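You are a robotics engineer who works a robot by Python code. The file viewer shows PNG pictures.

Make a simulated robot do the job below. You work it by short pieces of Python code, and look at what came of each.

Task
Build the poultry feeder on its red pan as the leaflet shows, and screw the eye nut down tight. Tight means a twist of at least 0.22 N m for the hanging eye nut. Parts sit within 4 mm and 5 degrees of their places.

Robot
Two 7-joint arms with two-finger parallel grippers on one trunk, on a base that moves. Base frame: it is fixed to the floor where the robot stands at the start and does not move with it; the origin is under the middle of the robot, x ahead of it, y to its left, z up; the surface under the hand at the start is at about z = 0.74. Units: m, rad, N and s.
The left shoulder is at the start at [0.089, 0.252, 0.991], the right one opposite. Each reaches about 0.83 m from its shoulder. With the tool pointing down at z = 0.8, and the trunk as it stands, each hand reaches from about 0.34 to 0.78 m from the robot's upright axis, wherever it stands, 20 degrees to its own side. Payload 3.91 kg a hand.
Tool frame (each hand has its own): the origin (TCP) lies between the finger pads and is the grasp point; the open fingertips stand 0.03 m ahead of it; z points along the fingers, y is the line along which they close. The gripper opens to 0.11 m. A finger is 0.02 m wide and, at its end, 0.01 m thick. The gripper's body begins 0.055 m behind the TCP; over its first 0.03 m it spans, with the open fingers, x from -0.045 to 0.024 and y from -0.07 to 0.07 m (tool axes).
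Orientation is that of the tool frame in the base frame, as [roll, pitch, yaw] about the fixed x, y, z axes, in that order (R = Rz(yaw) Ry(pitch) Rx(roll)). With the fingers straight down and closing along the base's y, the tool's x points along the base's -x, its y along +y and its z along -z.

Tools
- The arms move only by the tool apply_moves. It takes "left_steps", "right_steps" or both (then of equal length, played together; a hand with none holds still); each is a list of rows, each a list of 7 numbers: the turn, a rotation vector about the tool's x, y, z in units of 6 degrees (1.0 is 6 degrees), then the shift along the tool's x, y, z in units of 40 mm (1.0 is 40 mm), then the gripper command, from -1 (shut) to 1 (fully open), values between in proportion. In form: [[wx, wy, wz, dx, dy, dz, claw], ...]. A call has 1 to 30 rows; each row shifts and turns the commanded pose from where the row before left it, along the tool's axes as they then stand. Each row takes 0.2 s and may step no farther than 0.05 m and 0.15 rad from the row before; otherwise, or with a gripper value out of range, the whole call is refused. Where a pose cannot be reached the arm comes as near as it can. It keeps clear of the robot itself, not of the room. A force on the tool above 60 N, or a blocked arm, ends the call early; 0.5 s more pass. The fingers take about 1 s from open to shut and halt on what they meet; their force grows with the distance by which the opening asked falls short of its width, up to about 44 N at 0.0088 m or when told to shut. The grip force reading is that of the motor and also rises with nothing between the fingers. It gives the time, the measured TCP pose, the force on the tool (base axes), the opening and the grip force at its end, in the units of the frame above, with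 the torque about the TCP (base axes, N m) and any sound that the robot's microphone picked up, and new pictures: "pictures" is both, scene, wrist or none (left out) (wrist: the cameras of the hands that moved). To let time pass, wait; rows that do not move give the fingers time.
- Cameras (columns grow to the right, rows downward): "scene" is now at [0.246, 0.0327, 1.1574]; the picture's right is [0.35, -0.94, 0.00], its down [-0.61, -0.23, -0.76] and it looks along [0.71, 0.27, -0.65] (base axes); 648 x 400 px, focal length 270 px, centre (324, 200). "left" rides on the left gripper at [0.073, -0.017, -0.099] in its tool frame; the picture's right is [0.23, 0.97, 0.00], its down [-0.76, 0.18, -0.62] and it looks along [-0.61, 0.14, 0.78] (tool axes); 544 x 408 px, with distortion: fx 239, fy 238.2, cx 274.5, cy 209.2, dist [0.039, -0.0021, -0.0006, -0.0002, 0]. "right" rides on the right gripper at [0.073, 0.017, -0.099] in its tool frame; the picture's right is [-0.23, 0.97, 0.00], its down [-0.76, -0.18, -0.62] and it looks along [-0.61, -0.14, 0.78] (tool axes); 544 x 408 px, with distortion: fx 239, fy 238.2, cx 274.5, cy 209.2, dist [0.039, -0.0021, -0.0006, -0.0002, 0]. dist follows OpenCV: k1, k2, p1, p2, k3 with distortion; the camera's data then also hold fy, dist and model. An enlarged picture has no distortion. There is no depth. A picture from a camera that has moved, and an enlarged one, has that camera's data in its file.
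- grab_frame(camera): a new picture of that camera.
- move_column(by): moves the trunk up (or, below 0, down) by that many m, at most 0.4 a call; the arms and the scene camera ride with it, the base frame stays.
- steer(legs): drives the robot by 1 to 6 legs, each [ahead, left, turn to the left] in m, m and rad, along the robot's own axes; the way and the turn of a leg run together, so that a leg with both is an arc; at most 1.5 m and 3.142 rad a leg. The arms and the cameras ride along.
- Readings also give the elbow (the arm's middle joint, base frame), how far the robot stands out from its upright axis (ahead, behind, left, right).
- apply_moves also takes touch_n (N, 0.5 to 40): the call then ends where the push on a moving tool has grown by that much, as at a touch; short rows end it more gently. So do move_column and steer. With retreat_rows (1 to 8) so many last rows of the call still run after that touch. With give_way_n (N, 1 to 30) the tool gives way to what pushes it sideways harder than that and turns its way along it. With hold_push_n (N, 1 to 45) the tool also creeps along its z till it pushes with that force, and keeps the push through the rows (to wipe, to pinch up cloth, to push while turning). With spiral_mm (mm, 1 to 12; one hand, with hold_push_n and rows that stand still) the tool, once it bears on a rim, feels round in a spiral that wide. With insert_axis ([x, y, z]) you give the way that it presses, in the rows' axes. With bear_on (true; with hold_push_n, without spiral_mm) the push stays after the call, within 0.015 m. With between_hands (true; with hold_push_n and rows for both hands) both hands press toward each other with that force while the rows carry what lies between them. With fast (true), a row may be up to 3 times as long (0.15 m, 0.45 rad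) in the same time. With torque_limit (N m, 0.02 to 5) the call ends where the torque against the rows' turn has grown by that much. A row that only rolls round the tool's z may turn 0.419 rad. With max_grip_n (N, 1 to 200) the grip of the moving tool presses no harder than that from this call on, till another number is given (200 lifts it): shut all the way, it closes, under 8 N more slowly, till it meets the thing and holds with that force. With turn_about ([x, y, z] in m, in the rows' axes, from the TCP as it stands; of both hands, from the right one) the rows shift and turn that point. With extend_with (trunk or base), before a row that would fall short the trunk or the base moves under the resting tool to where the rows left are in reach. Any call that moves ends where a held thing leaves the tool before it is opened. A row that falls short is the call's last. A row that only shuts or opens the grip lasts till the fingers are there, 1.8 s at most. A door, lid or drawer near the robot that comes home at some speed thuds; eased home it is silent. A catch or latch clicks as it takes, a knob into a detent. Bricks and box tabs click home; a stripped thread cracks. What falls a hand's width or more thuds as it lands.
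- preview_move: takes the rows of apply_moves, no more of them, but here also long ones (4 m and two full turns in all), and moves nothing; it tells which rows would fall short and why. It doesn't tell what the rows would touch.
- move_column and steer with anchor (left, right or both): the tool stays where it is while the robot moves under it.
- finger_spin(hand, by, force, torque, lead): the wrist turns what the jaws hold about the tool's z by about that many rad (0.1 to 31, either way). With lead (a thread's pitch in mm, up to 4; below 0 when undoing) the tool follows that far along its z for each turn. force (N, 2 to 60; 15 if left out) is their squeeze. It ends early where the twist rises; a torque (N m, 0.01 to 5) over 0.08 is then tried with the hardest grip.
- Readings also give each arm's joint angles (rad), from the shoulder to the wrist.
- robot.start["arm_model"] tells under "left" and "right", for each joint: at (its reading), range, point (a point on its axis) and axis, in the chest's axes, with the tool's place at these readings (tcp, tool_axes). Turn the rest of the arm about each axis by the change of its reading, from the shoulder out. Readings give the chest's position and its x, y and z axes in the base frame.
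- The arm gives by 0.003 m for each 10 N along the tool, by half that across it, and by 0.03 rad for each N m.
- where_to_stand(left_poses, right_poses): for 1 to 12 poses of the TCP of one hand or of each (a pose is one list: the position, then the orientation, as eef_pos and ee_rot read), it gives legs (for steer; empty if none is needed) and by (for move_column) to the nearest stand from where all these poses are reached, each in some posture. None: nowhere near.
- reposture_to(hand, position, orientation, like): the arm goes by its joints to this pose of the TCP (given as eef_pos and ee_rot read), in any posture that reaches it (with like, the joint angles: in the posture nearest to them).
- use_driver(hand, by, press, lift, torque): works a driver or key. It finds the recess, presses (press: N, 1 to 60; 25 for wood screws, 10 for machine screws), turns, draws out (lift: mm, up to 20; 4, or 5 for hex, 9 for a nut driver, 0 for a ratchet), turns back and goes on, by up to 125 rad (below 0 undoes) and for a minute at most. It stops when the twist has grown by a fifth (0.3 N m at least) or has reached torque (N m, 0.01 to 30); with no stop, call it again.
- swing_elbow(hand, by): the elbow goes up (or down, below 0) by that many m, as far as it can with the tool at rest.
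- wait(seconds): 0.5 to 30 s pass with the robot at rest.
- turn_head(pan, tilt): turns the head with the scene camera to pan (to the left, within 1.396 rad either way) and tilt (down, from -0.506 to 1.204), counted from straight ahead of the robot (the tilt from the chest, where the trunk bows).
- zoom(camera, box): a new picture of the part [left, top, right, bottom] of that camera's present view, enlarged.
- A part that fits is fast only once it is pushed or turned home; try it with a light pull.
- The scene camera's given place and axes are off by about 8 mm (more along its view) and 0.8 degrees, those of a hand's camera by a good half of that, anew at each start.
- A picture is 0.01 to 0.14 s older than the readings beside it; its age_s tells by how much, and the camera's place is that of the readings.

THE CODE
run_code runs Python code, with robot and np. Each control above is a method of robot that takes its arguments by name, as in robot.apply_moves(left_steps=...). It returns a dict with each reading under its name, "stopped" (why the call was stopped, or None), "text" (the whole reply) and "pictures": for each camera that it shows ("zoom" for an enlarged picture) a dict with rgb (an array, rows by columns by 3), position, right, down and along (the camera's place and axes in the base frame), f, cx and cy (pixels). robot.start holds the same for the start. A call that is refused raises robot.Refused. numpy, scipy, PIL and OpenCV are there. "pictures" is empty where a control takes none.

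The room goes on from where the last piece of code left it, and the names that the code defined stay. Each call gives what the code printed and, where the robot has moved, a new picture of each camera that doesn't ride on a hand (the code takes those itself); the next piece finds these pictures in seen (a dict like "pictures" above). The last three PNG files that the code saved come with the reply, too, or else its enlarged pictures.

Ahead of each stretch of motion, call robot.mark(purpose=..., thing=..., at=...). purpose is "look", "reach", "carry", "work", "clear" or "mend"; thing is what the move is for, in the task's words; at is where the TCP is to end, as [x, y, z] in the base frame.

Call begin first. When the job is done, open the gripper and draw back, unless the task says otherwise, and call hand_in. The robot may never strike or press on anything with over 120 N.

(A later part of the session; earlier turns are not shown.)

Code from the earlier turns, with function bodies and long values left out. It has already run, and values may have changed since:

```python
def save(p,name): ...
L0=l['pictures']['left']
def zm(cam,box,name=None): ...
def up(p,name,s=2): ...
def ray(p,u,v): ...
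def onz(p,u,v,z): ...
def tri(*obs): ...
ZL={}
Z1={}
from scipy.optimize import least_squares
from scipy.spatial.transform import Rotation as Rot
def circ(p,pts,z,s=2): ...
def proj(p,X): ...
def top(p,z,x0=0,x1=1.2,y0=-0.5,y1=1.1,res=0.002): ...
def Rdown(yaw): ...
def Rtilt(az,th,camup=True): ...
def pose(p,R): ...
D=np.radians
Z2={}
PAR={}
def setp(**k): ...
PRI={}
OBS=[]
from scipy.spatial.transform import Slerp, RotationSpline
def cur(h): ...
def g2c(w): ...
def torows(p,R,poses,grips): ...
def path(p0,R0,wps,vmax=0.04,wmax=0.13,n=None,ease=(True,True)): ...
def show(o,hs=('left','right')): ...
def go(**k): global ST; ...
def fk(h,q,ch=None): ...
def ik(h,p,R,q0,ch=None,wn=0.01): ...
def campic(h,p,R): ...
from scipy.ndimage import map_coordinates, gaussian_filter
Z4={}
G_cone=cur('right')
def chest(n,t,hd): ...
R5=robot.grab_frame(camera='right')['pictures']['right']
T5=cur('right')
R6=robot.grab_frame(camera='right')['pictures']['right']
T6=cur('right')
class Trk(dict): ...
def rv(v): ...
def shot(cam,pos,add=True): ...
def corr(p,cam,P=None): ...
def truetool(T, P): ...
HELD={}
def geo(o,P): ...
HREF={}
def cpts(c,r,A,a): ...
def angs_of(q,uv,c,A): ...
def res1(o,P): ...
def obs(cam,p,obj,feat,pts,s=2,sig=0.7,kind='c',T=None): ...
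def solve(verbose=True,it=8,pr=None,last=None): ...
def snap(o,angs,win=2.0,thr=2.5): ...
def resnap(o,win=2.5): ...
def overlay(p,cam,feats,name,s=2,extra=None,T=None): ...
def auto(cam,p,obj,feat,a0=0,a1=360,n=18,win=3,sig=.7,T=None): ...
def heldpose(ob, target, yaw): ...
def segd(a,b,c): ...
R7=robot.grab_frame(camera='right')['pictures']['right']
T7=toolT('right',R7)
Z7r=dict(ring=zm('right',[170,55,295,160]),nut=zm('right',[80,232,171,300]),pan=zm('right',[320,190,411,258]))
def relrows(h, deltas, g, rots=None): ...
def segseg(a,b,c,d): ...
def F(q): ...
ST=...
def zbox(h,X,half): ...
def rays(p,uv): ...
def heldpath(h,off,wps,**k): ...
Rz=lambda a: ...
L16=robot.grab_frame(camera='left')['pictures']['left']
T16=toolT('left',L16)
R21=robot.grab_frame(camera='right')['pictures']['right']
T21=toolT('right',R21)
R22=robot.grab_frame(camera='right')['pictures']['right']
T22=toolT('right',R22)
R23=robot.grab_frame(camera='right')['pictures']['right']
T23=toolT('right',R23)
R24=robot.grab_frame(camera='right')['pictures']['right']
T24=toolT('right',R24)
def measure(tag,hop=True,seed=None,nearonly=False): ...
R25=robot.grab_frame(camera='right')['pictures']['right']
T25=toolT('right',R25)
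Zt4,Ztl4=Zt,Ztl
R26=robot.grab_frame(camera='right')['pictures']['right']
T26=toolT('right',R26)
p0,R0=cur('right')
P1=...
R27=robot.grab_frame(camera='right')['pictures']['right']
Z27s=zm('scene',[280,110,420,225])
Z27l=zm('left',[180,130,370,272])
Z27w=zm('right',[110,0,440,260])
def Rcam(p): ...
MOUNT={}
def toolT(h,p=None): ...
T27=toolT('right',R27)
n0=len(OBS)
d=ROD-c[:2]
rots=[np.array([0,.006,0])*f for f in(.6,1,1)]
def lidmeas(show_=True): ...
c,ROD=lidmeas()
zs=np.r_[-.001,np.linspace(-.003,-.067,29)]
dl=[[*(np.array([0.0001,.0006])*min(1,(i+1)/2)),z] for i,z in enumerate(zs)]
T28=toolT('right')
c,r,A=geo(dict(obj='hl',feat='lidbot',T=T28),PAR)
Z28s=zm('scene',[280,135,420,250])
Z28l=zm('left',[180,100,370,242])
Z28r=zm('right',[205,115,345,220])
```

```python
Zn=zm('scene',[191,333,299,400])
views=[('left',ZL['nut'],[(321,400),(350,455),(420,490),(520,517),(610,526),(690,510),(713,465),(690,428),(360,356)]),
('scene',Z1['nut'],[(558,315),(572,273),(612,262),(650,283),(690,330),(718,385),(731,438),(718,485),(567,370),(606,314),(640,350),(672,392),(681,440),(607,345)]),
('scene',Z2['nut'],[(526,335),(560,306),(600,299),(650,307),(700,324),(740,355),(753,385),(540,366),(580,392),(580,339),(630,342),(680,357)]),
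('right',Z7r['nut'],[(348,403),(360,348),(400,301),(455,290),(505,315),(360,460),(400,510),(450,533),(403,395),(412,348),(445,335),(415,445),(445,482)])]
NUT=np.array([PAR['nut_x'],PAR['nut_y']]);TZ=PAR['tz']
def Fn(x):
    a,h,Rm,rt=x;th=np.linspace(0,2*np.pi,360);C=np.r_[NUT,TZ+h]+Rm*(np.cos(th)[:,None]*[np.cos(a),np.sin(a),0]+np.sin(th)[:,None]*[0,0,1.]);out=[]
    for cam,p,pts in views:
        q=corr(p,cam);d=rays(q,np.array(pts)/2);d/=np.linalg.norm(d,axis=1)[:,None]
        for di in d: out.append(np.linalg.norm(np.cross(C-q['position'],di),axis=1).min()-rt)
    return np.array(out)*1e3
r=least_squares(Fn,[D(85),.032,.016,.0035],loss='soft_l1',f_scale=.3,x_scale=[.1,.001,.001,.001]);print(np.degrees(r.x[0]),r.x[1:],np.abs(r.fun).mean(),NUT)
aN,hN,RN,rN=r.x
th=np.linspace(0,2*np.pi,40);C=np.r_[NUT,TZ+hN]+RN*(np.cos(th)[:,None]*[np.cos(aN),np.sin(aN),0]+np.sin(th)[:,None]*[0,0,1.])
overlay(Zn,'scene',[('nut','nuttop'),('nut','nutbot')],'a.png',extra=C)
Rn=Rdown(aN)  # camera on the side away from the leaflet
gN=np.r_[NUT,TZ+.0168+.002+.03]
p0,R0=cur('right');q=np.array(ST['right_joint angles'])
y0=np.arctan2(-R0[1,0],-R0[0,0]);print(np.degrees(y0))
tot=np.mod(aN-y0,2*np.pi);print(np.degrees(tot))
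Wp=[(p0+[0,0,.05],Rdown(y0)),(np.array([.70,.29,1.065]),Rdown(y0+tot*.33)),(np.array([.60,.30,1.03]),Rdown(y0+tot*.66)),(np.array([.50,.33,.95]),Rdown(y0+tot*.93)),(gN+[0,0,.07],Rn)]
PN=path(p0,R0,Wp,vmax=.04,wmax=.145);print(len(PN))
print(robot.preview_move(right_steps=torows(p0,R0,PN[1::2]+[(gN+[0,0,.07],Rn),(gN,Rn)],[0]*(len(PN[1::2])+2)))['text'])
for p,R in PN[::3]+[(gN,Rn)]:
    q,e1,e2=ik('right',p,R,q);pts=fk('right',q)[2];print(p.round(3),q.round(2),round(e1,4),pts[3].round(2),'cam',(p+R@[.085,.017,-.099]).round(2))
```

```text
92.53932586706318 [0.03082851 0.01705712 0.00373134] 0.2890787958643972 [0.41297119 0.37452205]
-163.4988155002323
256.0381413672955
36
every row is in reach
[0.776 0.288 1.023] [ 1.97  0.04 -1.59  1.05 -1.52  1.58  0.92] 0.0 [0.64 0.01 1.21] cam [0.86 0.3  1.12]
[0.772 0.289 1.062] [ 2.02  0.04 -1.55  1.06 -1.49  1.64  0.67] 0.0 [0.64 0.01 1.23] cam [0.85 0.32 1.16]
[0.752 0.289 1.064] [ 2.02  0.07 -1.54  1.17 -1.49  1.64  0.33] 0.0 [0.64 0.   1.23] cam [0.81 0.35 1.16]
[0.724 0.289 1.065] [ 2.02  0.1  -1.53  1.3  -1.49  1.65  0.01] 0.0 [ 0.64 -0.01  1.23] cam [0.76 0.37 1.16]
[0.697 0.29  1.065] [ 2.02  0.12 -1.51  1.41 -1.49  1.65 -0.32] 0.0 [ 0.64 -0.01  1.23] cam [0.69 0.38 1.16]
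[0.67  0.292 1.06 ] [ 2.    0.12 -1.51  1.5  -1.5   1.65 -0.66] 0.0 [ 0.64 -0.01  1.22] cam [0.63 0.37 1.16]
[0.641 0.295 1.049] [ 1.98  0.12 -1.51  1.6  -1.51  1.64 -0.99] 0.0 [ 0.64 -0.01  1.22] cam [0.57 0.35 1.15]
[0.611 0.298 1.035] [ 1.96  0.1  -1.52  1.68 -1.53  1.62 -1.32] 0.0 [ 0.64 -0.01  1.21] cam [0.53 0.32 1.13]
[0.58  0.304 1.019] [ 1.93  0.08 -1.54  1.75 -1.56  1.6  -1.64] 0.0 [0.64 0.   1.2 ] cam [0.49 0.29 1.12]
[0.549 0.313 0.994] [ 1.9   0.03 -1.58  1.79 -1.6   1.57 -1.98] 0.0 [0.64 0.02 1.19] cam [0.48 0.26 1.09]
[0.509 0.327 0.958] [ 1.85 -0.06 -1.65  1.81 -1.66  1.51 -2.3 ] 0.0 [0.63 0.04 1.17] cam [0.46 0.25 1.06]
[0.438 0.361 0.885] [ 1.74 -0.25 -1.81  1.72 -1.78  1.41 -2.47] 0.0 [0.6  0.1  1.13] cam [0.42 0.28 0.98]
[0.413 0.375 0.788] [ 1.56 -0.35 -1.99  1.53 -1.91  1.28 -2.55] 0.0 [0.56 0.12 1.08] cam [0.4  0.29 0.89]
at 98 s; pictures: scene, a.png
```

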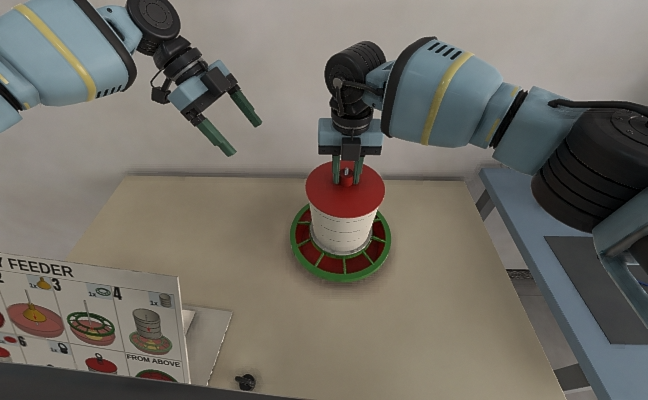

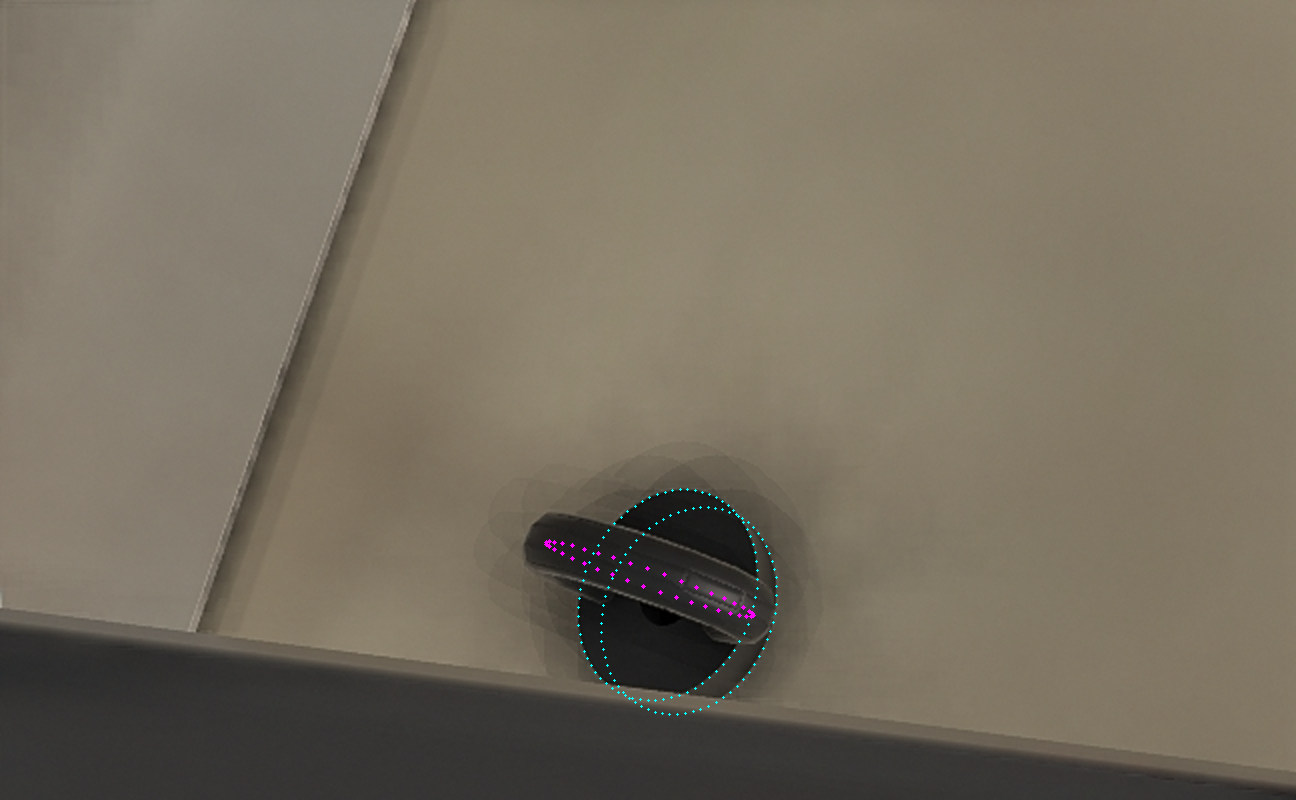

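```python
gN=np.r_[NUT,TZ+.005+.03]
p0,R0=cur('right')
up1=p0+[0,0,.052]
P1=path(p0,R0,[(up1,Rdown(y0+D(38)))],vmax=.02,wmax=.145,ease=(True,False))
robot.mark(purpose='clear',thing='red lid',at=up1.tolist())
o=go(right_steps=[[0,0,0,0,0,0,g2c(.054)]]+torows(p0,R0,P1,[g2c(.054)]*len(P1)))
p0,R0=cur('right');y1=np.arctan2(-R0[1,0],-R0[0,0]);tot=np.mod(aN-y1,2*np.pi)
Wp=[(np.array([.69,.29,1.06]),Rdown(y1+tot*.3)),(np.array([.60,.305,1.025]),Rdown(y1+tot*.6)),(np.array([.50,.335,.945]),Rdown(y1+tot*.88)),(gN+[0,0,.075],Rn)]
PN=path(p0,R0,Wp,vmax=.042,wmax=.147,ease=(False,True));print(len(PN))
rows=torows(p0,R0,PN,[g2c(.054)]*len(PN));pv=robot.preview_move(right_steps=rows)['text'];print(pv,np.linalg.norm(np.array(rows)[:,:3],axis=1).max()*D(6));assert 'every row' in pv
robot.mark(purpose='reach',thing='eye nut',at=gN.tolist())
o=go(right_steps=rows)
print(cur('right')[0]-gN,Rot.from_matrix(cur('right')[1].T@Rn).as_rotvec())
R29=robot.grab_frame(camera='right')['pictures']['right'];T29=toolT('right',R29);Z29=zbox('right',np.r_[NUT,TZ+.02],55)
overlay(R29,'right',[('nut','nuttop')],'a.png');overlay(Z29,'right',[('nut','nuttop'),('nut','nutbot')],'b.png',extra=C)
Zs,Zl,Zl2,Zt,Ztl,Zlid=measure('5');setp(l5_x=.777,l5_y=.2877,l5_z=.9518,l5_a=0,l5_b=0,pan5_x=.7772,pan5_y=.288)
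overlay(Zl2,'left',[('l5','lidrim'),('l5','lidtop'),('pan5','rodtip')],'c.png')
```

```text
t 100.4 stopped: None
right [0.777, 0.2882, 1.0616] [-3.138, -0.003, 0.95] F [-0.2, 0.1, 0.6] T [-0.01, -0.02, -0.01] w 0.0543 gf 0.2 q [2.019, 0.038, -1.55, 1.037, -1.501, 1.639, 0.251] elb [0.637, 0.0146, 1.2291]
right joints allow a turn about the tool's z of: [2.793, -3.142] / robot x, y, heading: [0.2226, 0.1693, 0.198] / chest position: [0.2477, 0.1743, 1.2023]
28
every row is in reach 0.14258403084968735
t 106.9 stopped: None
right [0.4141, 0.3731, 0.8495] [3.139, -0.004, -1.532] F [-0.2, 0.1, -0.2] T [0.02, -0.01, -0.04] w 0.0543 gf 0.2 q [1.618, -0.318, -1.85, 1.642, -1.876, 1.422, -2.527] elb [0.5736, 0.1174, 1.0943]
right joints allow a turn about the tool's z of: [3.665, 0.0] / robot x, y, heading: [0.2226, 0.1693, 0.198] / chest position: [0.2479, 0.1743, 1.2021]
[ 0.00112881 -0.00142205  0.07483294] [ 0.00260369 -0.00399283 -0.00552845]
at 107 s; pictures: scene, a.png, b.png, c.png
```

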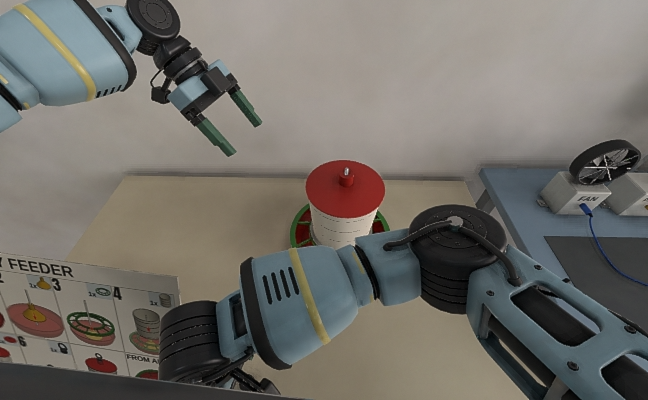

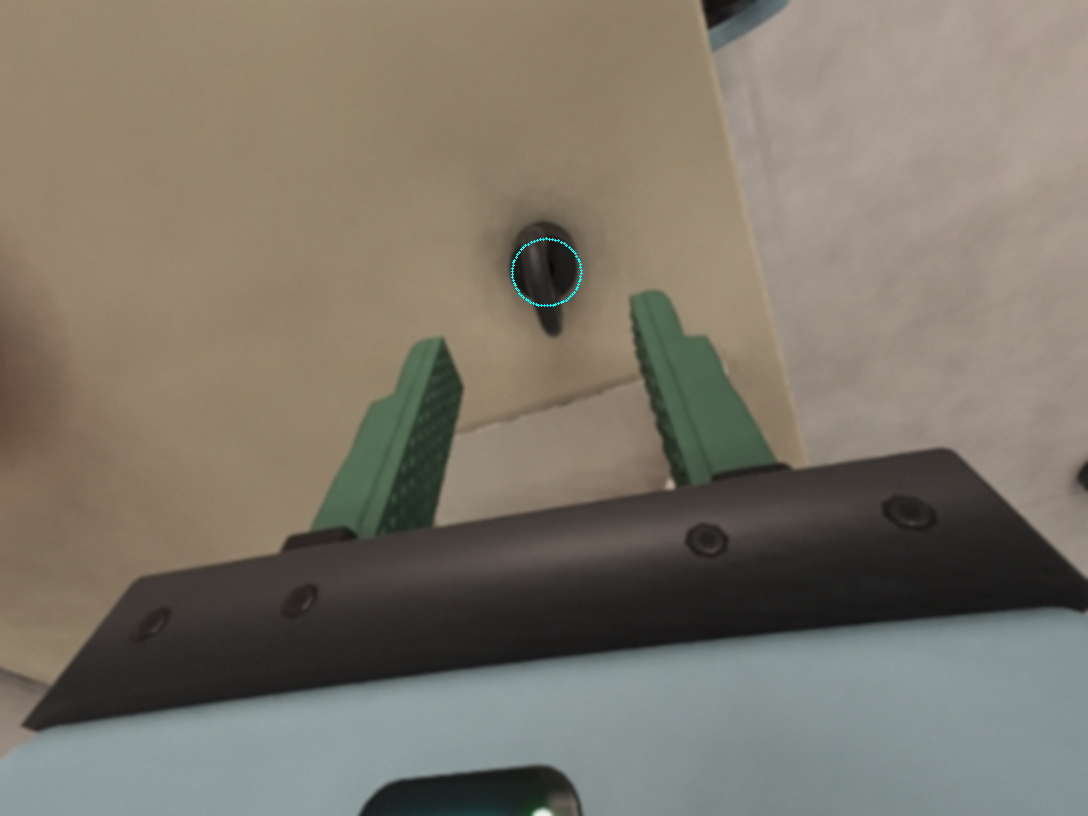

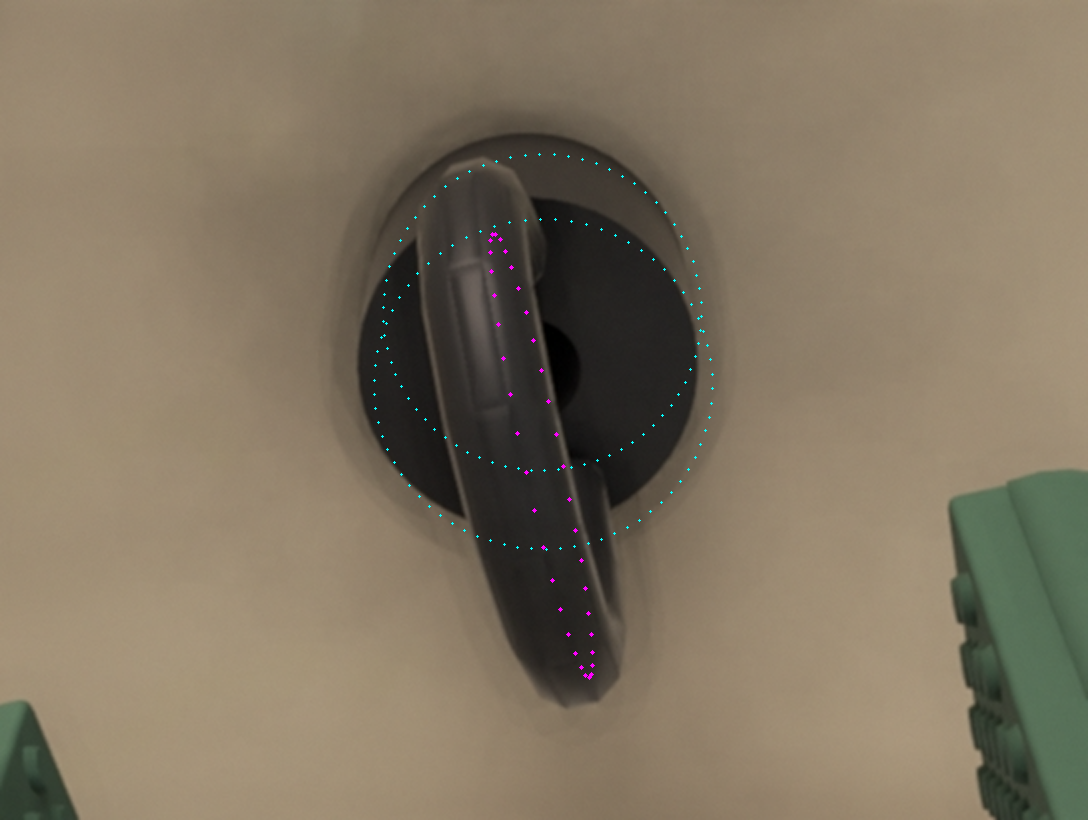

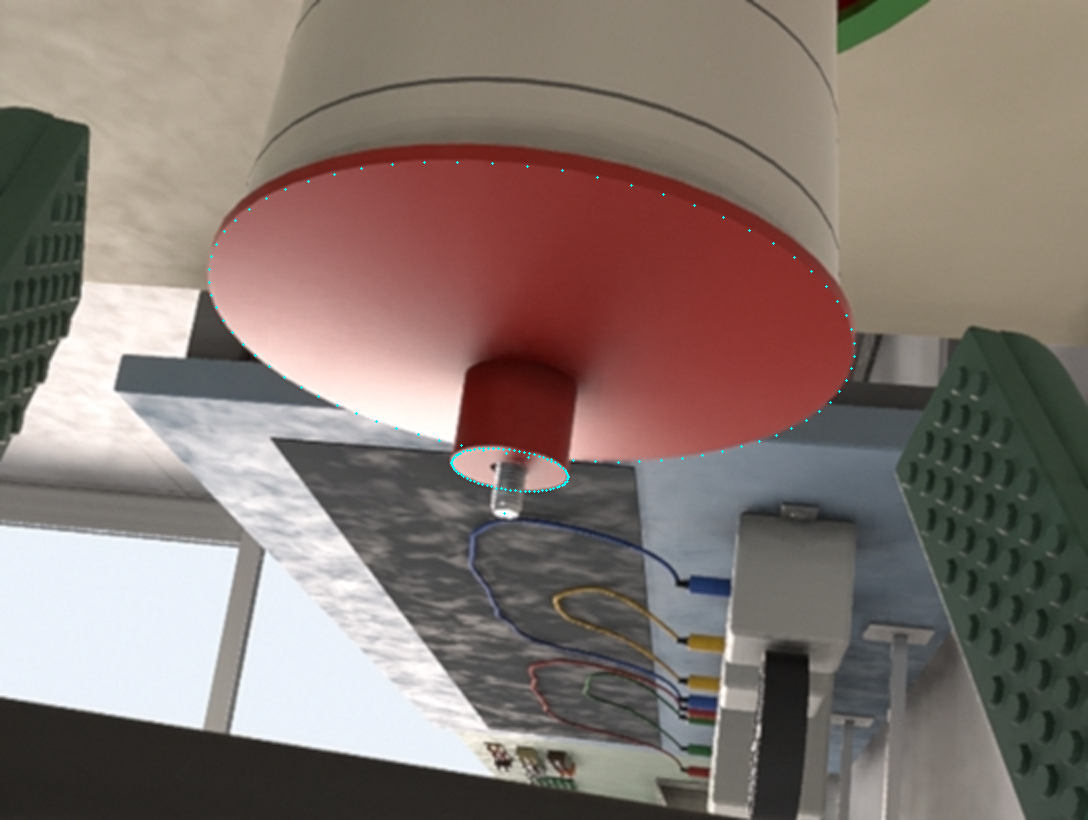

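```python
pairs=[(robot.start['pictures']['right'],np.array(robot.start['right_eef_pos']),Rot.from_euler('xyz',robot.start['right_ee_rot']).as_matrix()),(Z4['cone2'],*G_cone),(R5,*T5),(R6,*T6),(R21,T21[0],T21[1]),(R22,T22[0],T22[1]),(R23,T23[0],T23[1]),(R24,T24[0],T24[1]),(R25,T25[0],T25[1]),(R26,T26[0],T26[1]),(R7,T7[0],T7[1]),(R29,*cur('right'))]
ms=np.array([R.T@(p['position']-t) for p,t,R in pairs]);rs_=Rot.from_matrix([R.T@Rcam(p) for p,t,R in pairs])
print(ms.mean(0),ms.std(0),(rs_*rs_.mean().inv()).as_rotvec().std(0))
MOUNT_OLD=MOUNT['right'];MOUNT['right']=(ms.mean(0),rs_.mean().as_matrix())
T29=toolT('right',R29)
n0=len(OBS)
obs('right',Z29,'nut','nuttop',[(358,365),(385,272),(560,199),(650,245),(698,365),(670,457),(620,502),(400,472),(450,512)],sig=1)
obs('right',Z29,'nut','nutbot',[(527,133),(440,162),(610,157),(665,212)],sig=1.5)
auto('left',Zl2,'l5','lidrim',20,185,n=14,win=2.5,sig=1);auto('left',Zl2,'l5','lidrim',-50,0,n=6,win=2.5,sig=1);auto('left',Zl2,'l5','lidtop',0,180,n=8,win=2,sig=1)
auto('scene',Zs,'l5','lidrim',-80,110,n=14,win=3)
solve(False);resnap(OBS[n0],2)
sd=solve(pr=('nut','l5','right'),last=len(OBS)-n0)
pt,Rt=truetool(T29,PAR);NUT=np.array([PAR['nut_x'],PAR['nut_y']]);TZ=PAR['tz']
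nt=Rt.T@(np.r_[NUT,TZ]-pt);print('nut in tool',nt,'base',np.r_[NUT,TZ]-pt,Rt[:,2])
overlay(Zt,'scene',[('l5','lidtop'),('pan5','rodtip')],'a.png');overlay(Ztl,'left',[('l5','lidtop'),('pan5','rodtip')],'b.png');Zt5,Ztl5=Zt,Ztl
```

```text
[ 0.0730404   0.01781376 -0.09827497] [0.00087183 0.00069541 0.00070951] [0.00124737 0.00087865 0.0009343 ]
right0 0.0008(0.3); right1 0.0016(0.3); right2 0.0014(0.5); right3 0.0015(1.1); right4 0.0079(1.1); right5 0.0056(1.5); nut_x 0.4131(0.4); nut_y 0.3742(0.4); nuttop_h 0.0168(0.2); nuttop_r 0.0140(0.0); nutbot_r 0.0140(0.1); l5_x 0.7767(1.1); l5_y 0.2878(0.9); l5_z 0.9512(1.1); l5_a 0.0021(4.4); l5_b -0.0017(4.5)
r/nuttop 0.1 | r/nutbot 0.6 | l/lidrim 0.2 | l/lidrim 0.1 | l/lidtop 0.1 | s/lidrim 0.1
nut in tool [-0.001271    0.00105473  0.10924562] base [-0.00129588  0.00108313 -0.10924505] [-0.00174457 -0.00131956 -0.99999761]
at 107 s; pictures: a.png, b.png
```

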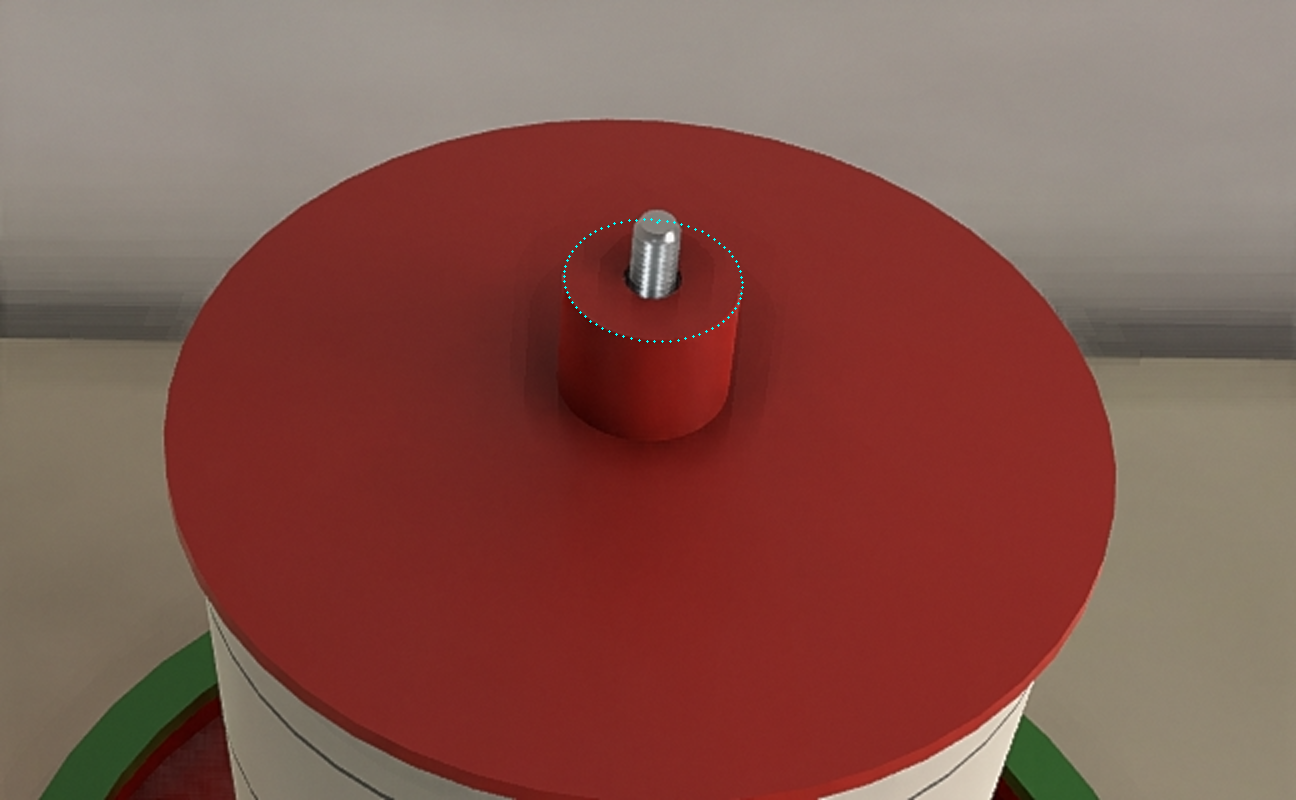

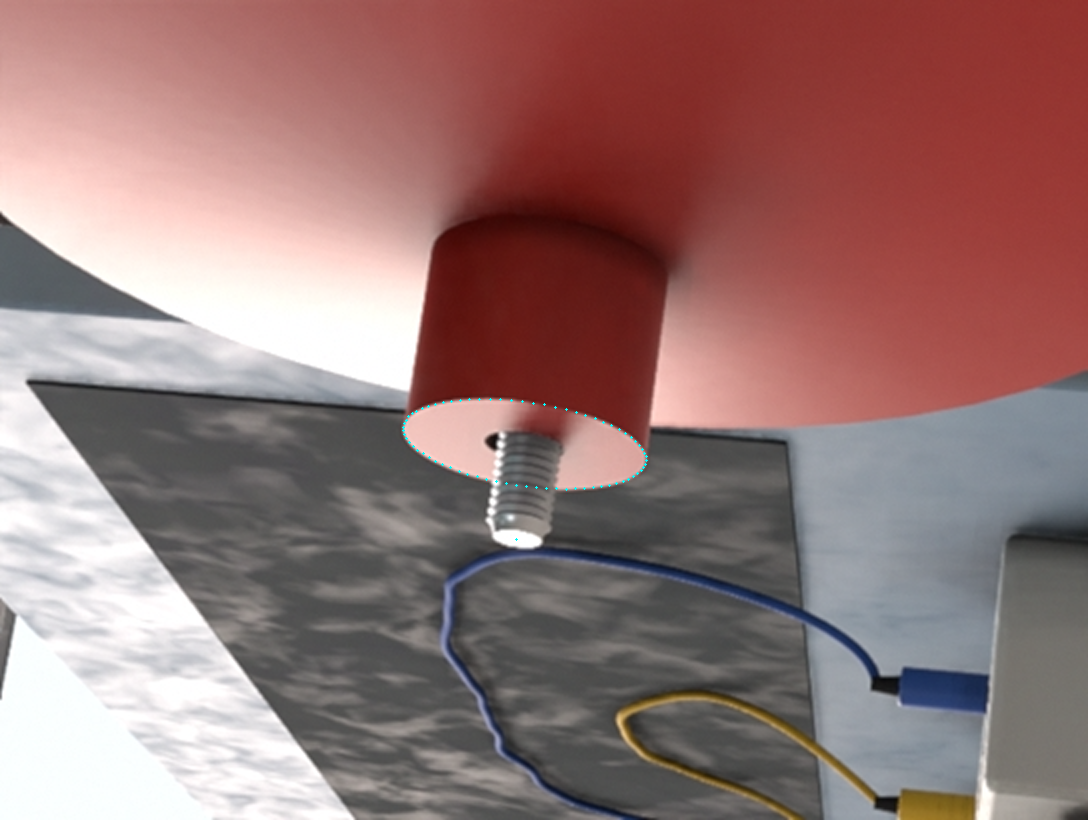

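```python
obs('scene',Zt5,'pan5','rodtip',[(657,222)],kind='p');obs('left',Ztl5,'pan5','rodtip',[(517,539)],kind='p')
d=np.r_[NUT,TZ+.035]-pt;print(d)
dl=[d*[min(1,f*2.5),min(1,f*2.5),f] for f in(.1,.28,.5,.7,.85,.95,1)]
o=go(right_steps=relrows('right',dl,g2c(.05)))
R30=robot.grab_frame(camera='right')['pictures']['right'];T30=toolT('right',R30);Z30=zm('right',[205,115,345,220])
n0=len(OBS)
overlay(Z30,'right',[('nut','nuttop'),('nut','nutbot')],'a.png');up(R30,'b.png')
print(T30[1].T@(np.r_[NUT,TZ]-T30[0]),T30[1][:,2])
```

```text
[-0.00129588  0.00108313 -0.07424505]
t 108.8 stopped: None
right [0.4111, 0.3753, 0.7759] [3.14, -0.002, -1.525] F [-0.7, -0.4, 0.3] T [-0.01, 0.01, 0.0] w 0.05 gf 0.2 q [1.395, -0.304, -1.894, 1.503, -2.07, 1.41, -2.628] elb [0.5493, 0.1043, 1.0281]
right joints allow a turn about the tool's z of: [2.618, -0.175] / robot x, y, heading: [0.2226, 0.1693, 0.198] / chest position: [0.2485, 0.1729, 1.2003]
[ 0.00087224 -0.00105395  0.03550743] [-0.00193032 -0.00161198 -0.99999684]
at 109 s; pictures: scene, a.png, b.png
```

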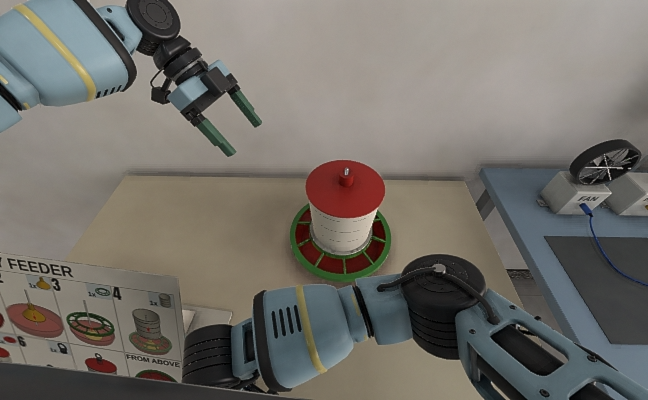

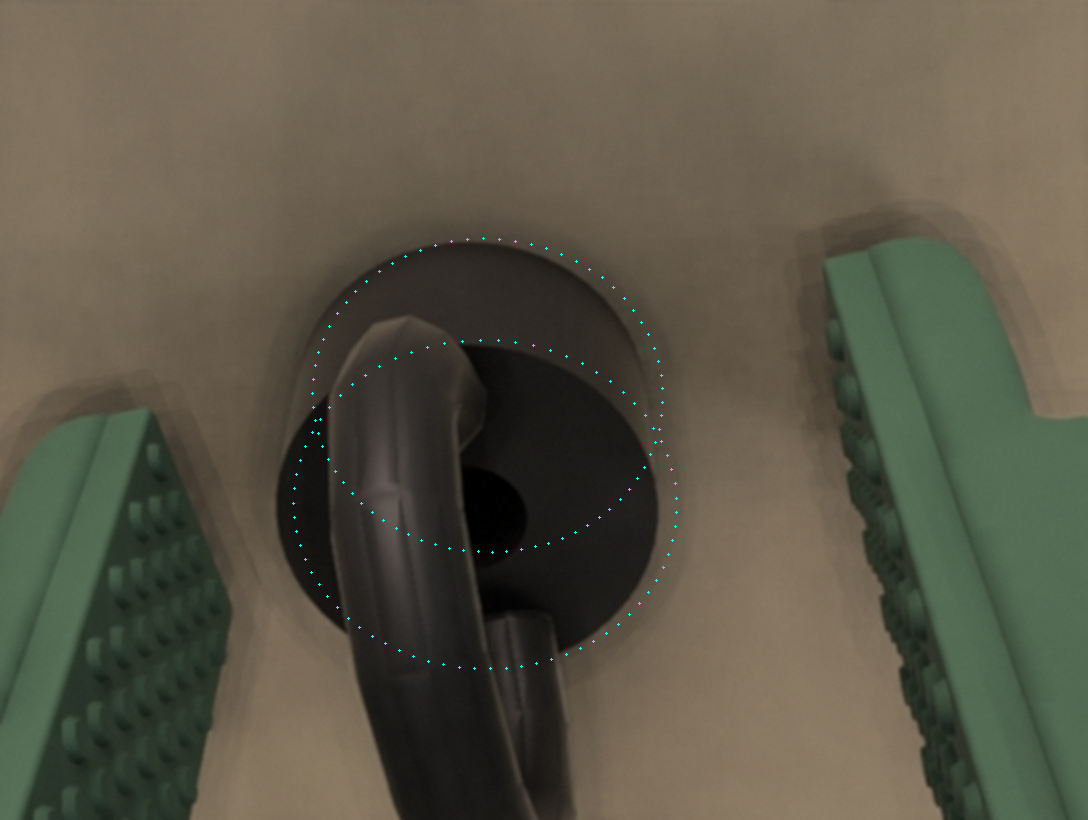

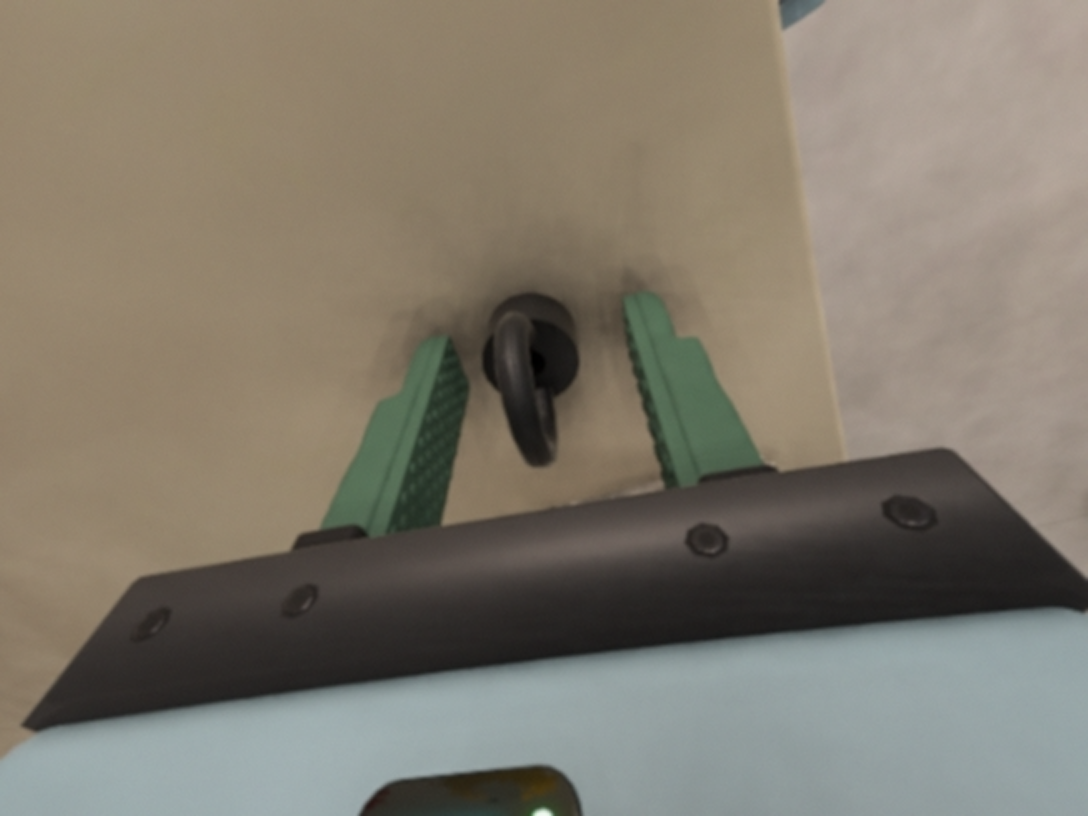

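```python
o=go(right_steps=[[0,0,0,0,0,0,-1]],max_grip_n=200)
R31=robot.grab_frame(camera='right')['pictures']['right'];T31=toolT('right',R31);Z31=zm('right',[205,115,345,220])
assert .024<ST['right_grip_width']<.03
p0,R0=cur('right');HELD['hn']=T31[1].T@np.eye(3);HREF['hn']='nutbot'
setp(hn_x=.0007,hn_y=.0008,hn_z=.0355,hn_a=0,hn_b=0);PRI['hn_a']=(0,.005);PRI['hn_b']=(0,.005);PRI['hn_z']=(.0355,.001)
off=np.array([.0007,.0008,.0355])
ROD=np.array([PAR['pan5_x'],PAR['pan5_y']]);ZT=PAR['tz']+PAR['rodtip_h']
Rs=Rdown(D(226-180));c0=p0+R0@off
Rm=Slerp([0,1],Rot.from_matrix([R0,Rs]))
P1=heldpath('right',off,[(c0+[0.002,-.002,.05],R0),(np.array([.52,.335,.93]),Rm(.25).as_matrix()),(np.array([.65,.305,1.02]),Rm(.7).as_matrix()),(np.r_[ROD+[-.012,0],ZT+.018],Rs),(np.r_[ROD,ZT+.007],Rs)],vmax=.036)
rows=torows(p0,R0,P1,[-1]*len(P1));pv=robot.preview_move(right_steps=rows)['text'];print(len(rows),pv);assert 'every row' in pv
print([(round(float(np.linalg.norm((p+R@off)[:2]-ROD)),3),round(float((p+R@off)[2]),3)) for p,R in P1])
robot.mark(purpose='carry',thing='eye nut',at=(np.r_[ROD,ZT]-Rs@off).tolist())
o=go(right_steps=rows)
R32=robot.grab_frame(camera='right')['pictures']['right'];T32=toolT('right',R32)
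Z32r=zm('right',[195,75,355,220]);Z32s=zm('scene',[292,140,400,207]);Z32l=zm('left',[230,170,321,238])
fe=[('hn','nuttop'),('hn','nutbot'),('l5','lidtop'),('pan5','rodtip')]
overlay(Z32r,'right',fe,'a.png',T=T32);overlay(Z32s,'scene',fe,'b.png',T=T32);overlay(Z32l,'left',fe,'c.png',T=T32)
```

```text
t 109.5 stopped: None
right [0.4115, 0.374, 0.7747] [3.14, -0.002, -1.525] F [0.7, -1.2, -0.3] T [0.0, 0.0, 0.0] w 0.0266 gf 44.0 q [1.395, -0.302, -1.895, 1.504, -2.072, 1.407, -2.627] elb [0.5493, 0.1043, 1.0281]
right joints allow a turn about the tool's z of: [2.618, -0.175] / robot x, y, heading: [0.2226, 0.1693, 0.198] / chest position: [0.2484, 0.1729, 1.2005]
17 every row is in reach
[(0.376, 0.752), (0.375, 0.778), (0.368, 0.812), (0.351, 0.843), (0.328, 0.869), (0.303, 0.894), (0.276, 0.917), (0.25, 0.94), (0.224, 0.964), (0.197, 0.987), (0.168, 1.006), (0.135, 1.019), (0.101, 1.024), (0.066, 1.027), (0.03, 1.029), (0.007, 1.026), (0.0, 1.018)]
t 113.3 stopped: None
right [0.7766, 0.2888, 1.0528] [-3.136, 0.0, -2.336] F [0.6, 0.5, -0.1] T [0.0, -0.01, -0.01] w 0.0266 gf 44.0 q [1.925, 0.026, -1.398, 1.037, -1.663, 1.723, -2.745] elb [0.6378, 0.0172, 1.1977]
right joints allow a turn about the tool's z of: [5.76, -0.175] / robot x, y, heading: [0.2226, 0.1693, 0.198] / chest position: [0.2477, 0.173, 1.2016]
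at 113 s; pictures: scene, a.png, b.png, c.png
```

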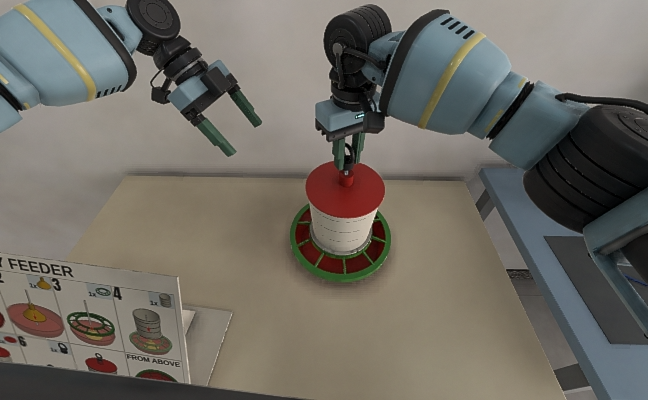

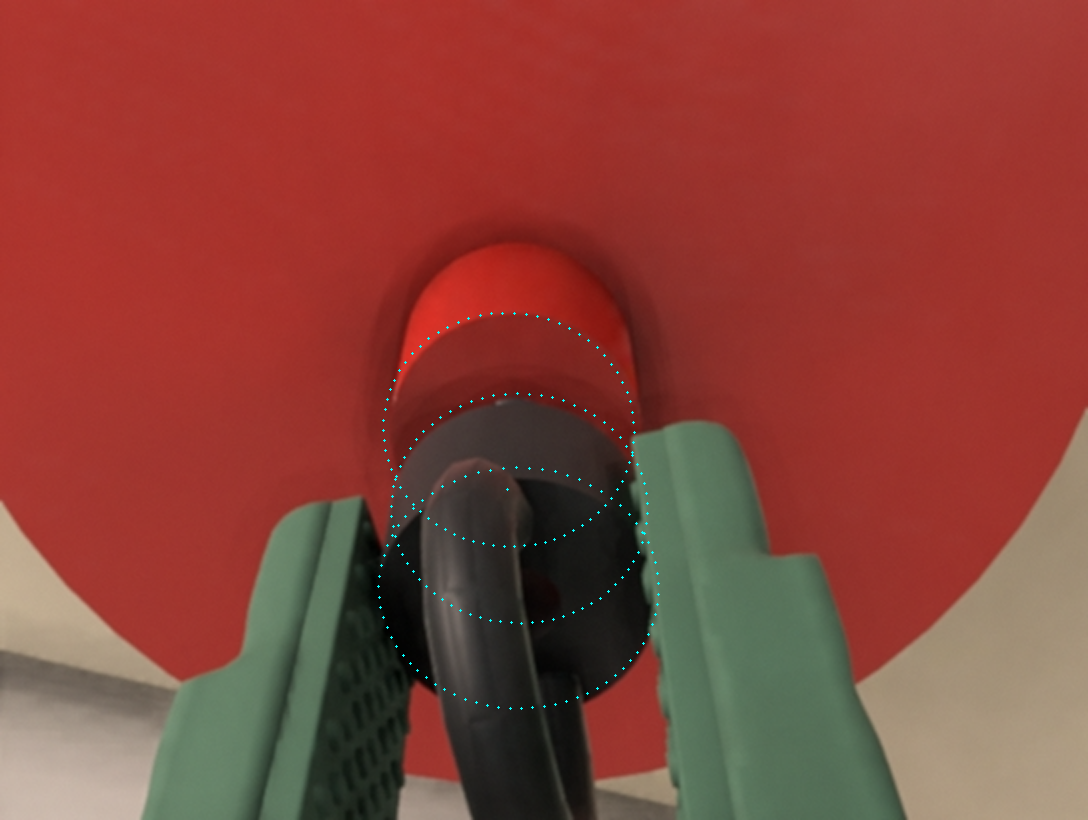

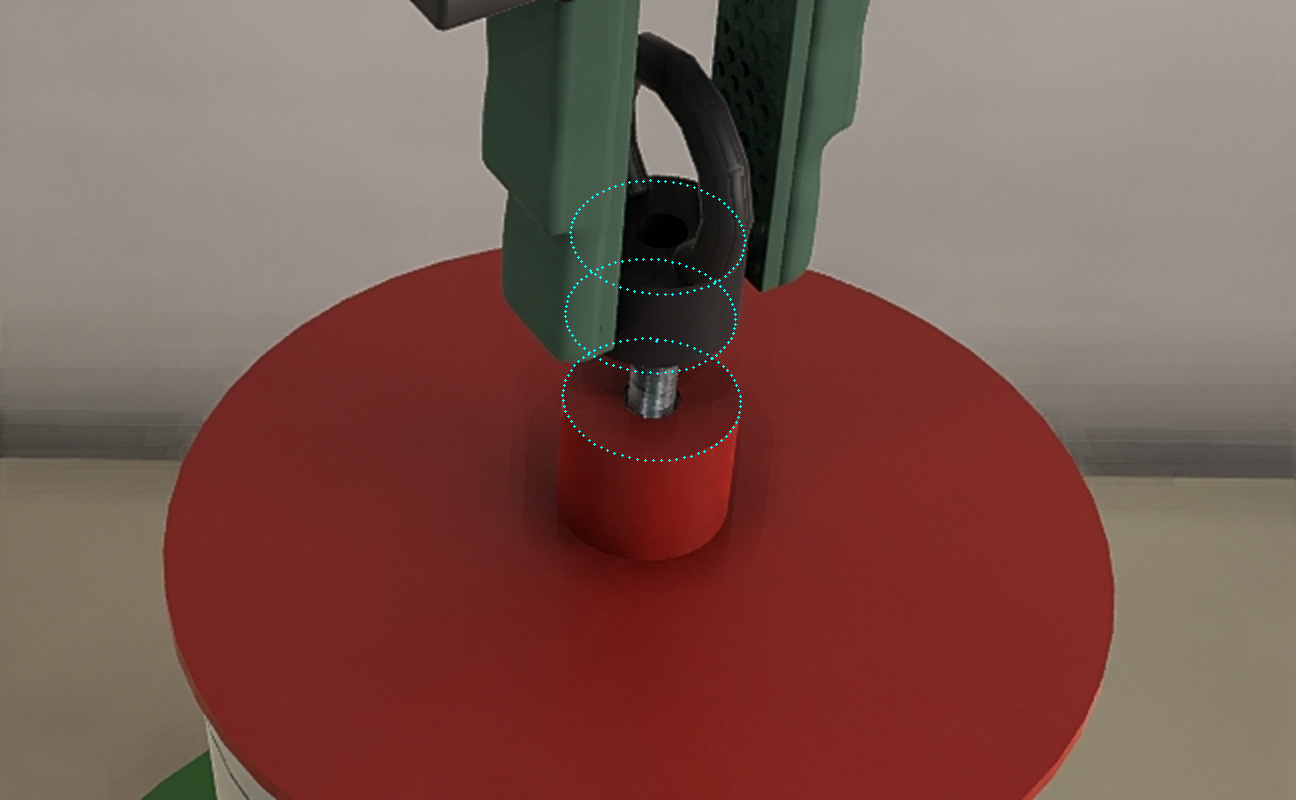

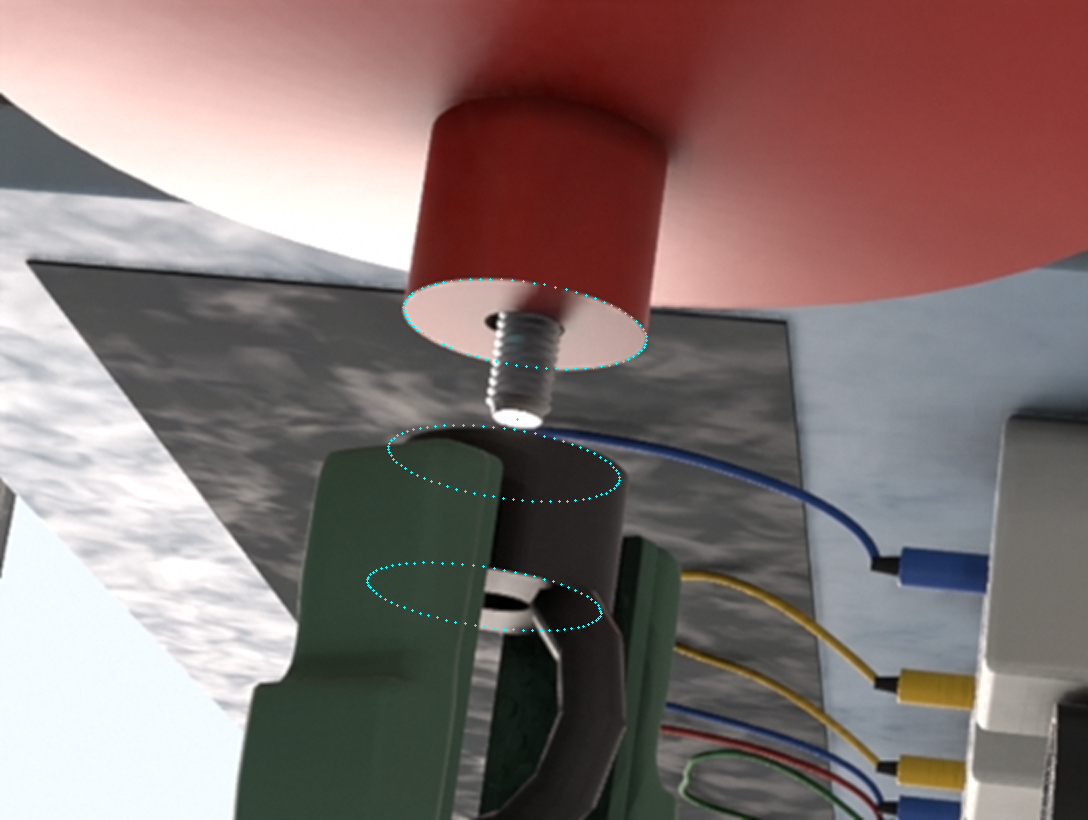

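```python
n0=len(OBS)
obs('scene',Z32s,'hn','nuttop',[(663,231)],kind='p',T=T32);obs('scene',Z32s,'hn','nutbot',[(615,358),(657,368),(700,363),(730,343)],T=T32,sig=1);obs('scene',Z32s,'hn','nuttop',[(635,283),(665,287),(660,176),(690,180)],T=T32,sig=1)
obs('left',Z32l,'hn','nutbot',[(415,435),(460,427),(560,437),(600,452),(622,469)],T=T32,sig=1);obs('left',Z32l,'hn','nuttop',[(495,568),(540,578),(495,629),(525,632)],T=T32,sig=1)
obs('right',Z32r,'hn','nutbot',[(420,443),(470,406),(520,400),(575,414),(615,447)],T=T32,sig=1);obs('right',Z32r,'hn','nuttop',[(395,540),(550,481),(600,502),(630,535),(620,672),(420,683)],T=T32,sig=1)
obs('right',Z32r,'l5','lidtop',[(400,380),(450,329),(515,314),(580,332),(625,380)],sig=1)
solve(False)
for o in OBS[n0:]: resnap(o,2)
auto('scene',Z32s,'l5','lidrim',-90,-25,n=8,win=3);auto('scene',Z32s,'l5','lidrim',50,120,n=8,win=3);auto('left',Z32l,'l5','lidtop',100,290,n=10,win=2,sig=1)
obs('left',Z32l,'pan5','rodtip',[(517,419)],kind='p')
Z32w=zm('right',[110,0,440,260]);auto('right',Z32w,'l5','lidrim',110,170,n=6,win=4);auto('right',Z32w,'l5','lidrim',-90,-30,n=6,win=4)
sd=solve(pr=('hn','pan5','l5'),last=len(OBS)-n0)
ROD=np.array([PAR['pan5_x'],PAR['pan5_y']]);ZT=PAR['tz']+PAR['rodtip_h']
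c,r,A=geo(dict(obj='hn',feat='nutbot',T=T32),PAR);print(c,A[:,2],ROD,ZT,'off',c-[*ROD,ZT],'tool z',truetool(T32,PAR)[1][:,2],'knob top',PAR['l5_z']+PAR['lidtop_h'])
overlay(Z32l,'left',fe,'c.png',T=T32);overlay(Z32s,'scene',fe,'b.png',T=T32)
# thread pitch from the left camera's picture of the bare rod
q=corr(Ztl4,'left');zz=np.arange(ZT-.018,ZT-.003,.00002);dirc=q['position'][:2]-ROD;dirc/=np.linalg.norm(dirc)
uv=proj(q,np.c_[np.tile(np.array([PAR['pan4_x'],PAR['pan4_y']])+.0038*dirc,(len(zz),1)),zz])[0]
g=map_coordinates(Ztl4['rgb'].astype(float).mean(2),[uv[:,1]-.5,uv[:,0]-.5],order=1);g-=g.mean()
ps=np.arange(.0008,.002,.00001);print('pitch',ps[np.argmax([abs((g*np.exp(2j*np.pi*zz/p)).sum()) for p in ps])])
```

```text
l5_x 0.7764(0.6); l5_y 0.2880(0.6); l5_z 0.9513(0.5); l5_a 0.0003(2.1); l5_b 0.0007(2.2); pan5_x 0.7771(0.6); pan5_y 0.2883(0.6); hn_x 0.0001(0.3); hn_y 0.0003(0.3); hn_z 0.0352(0.5); hn_a -0.0028(4.0); hn_b -0.0009(4.0)
s/nuttop 0.4 | s/nutbot 0.3 | s/nuttop 0.1 | l/nutbot 0.1 | l/nuttop 0.4 | r/nutbot 0.5 | r/nuttop 0.2 | r/lidtop 0.6 | s/lidrim 0.1 | s/lidrim 0.2 | l/lidtop 0.4 | l/rodtip 0.0 | r/lidrim 0.3 | r/lidrim 0.1
[0.77738407 0.28901521 1.01764177] [-0.00261084  0.00422023  0.99998769] [0.7770743  0.28829424] 1.0112564721177542 off [0.00030978 0.00072097 0.0063853 ] tool z [ 0.00352332 -0.00362132 -0.99998724] knob top 0.9991603271368719
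pitch 0.0012500000000000011
at 113 s; pictures: c.png, b.png
```

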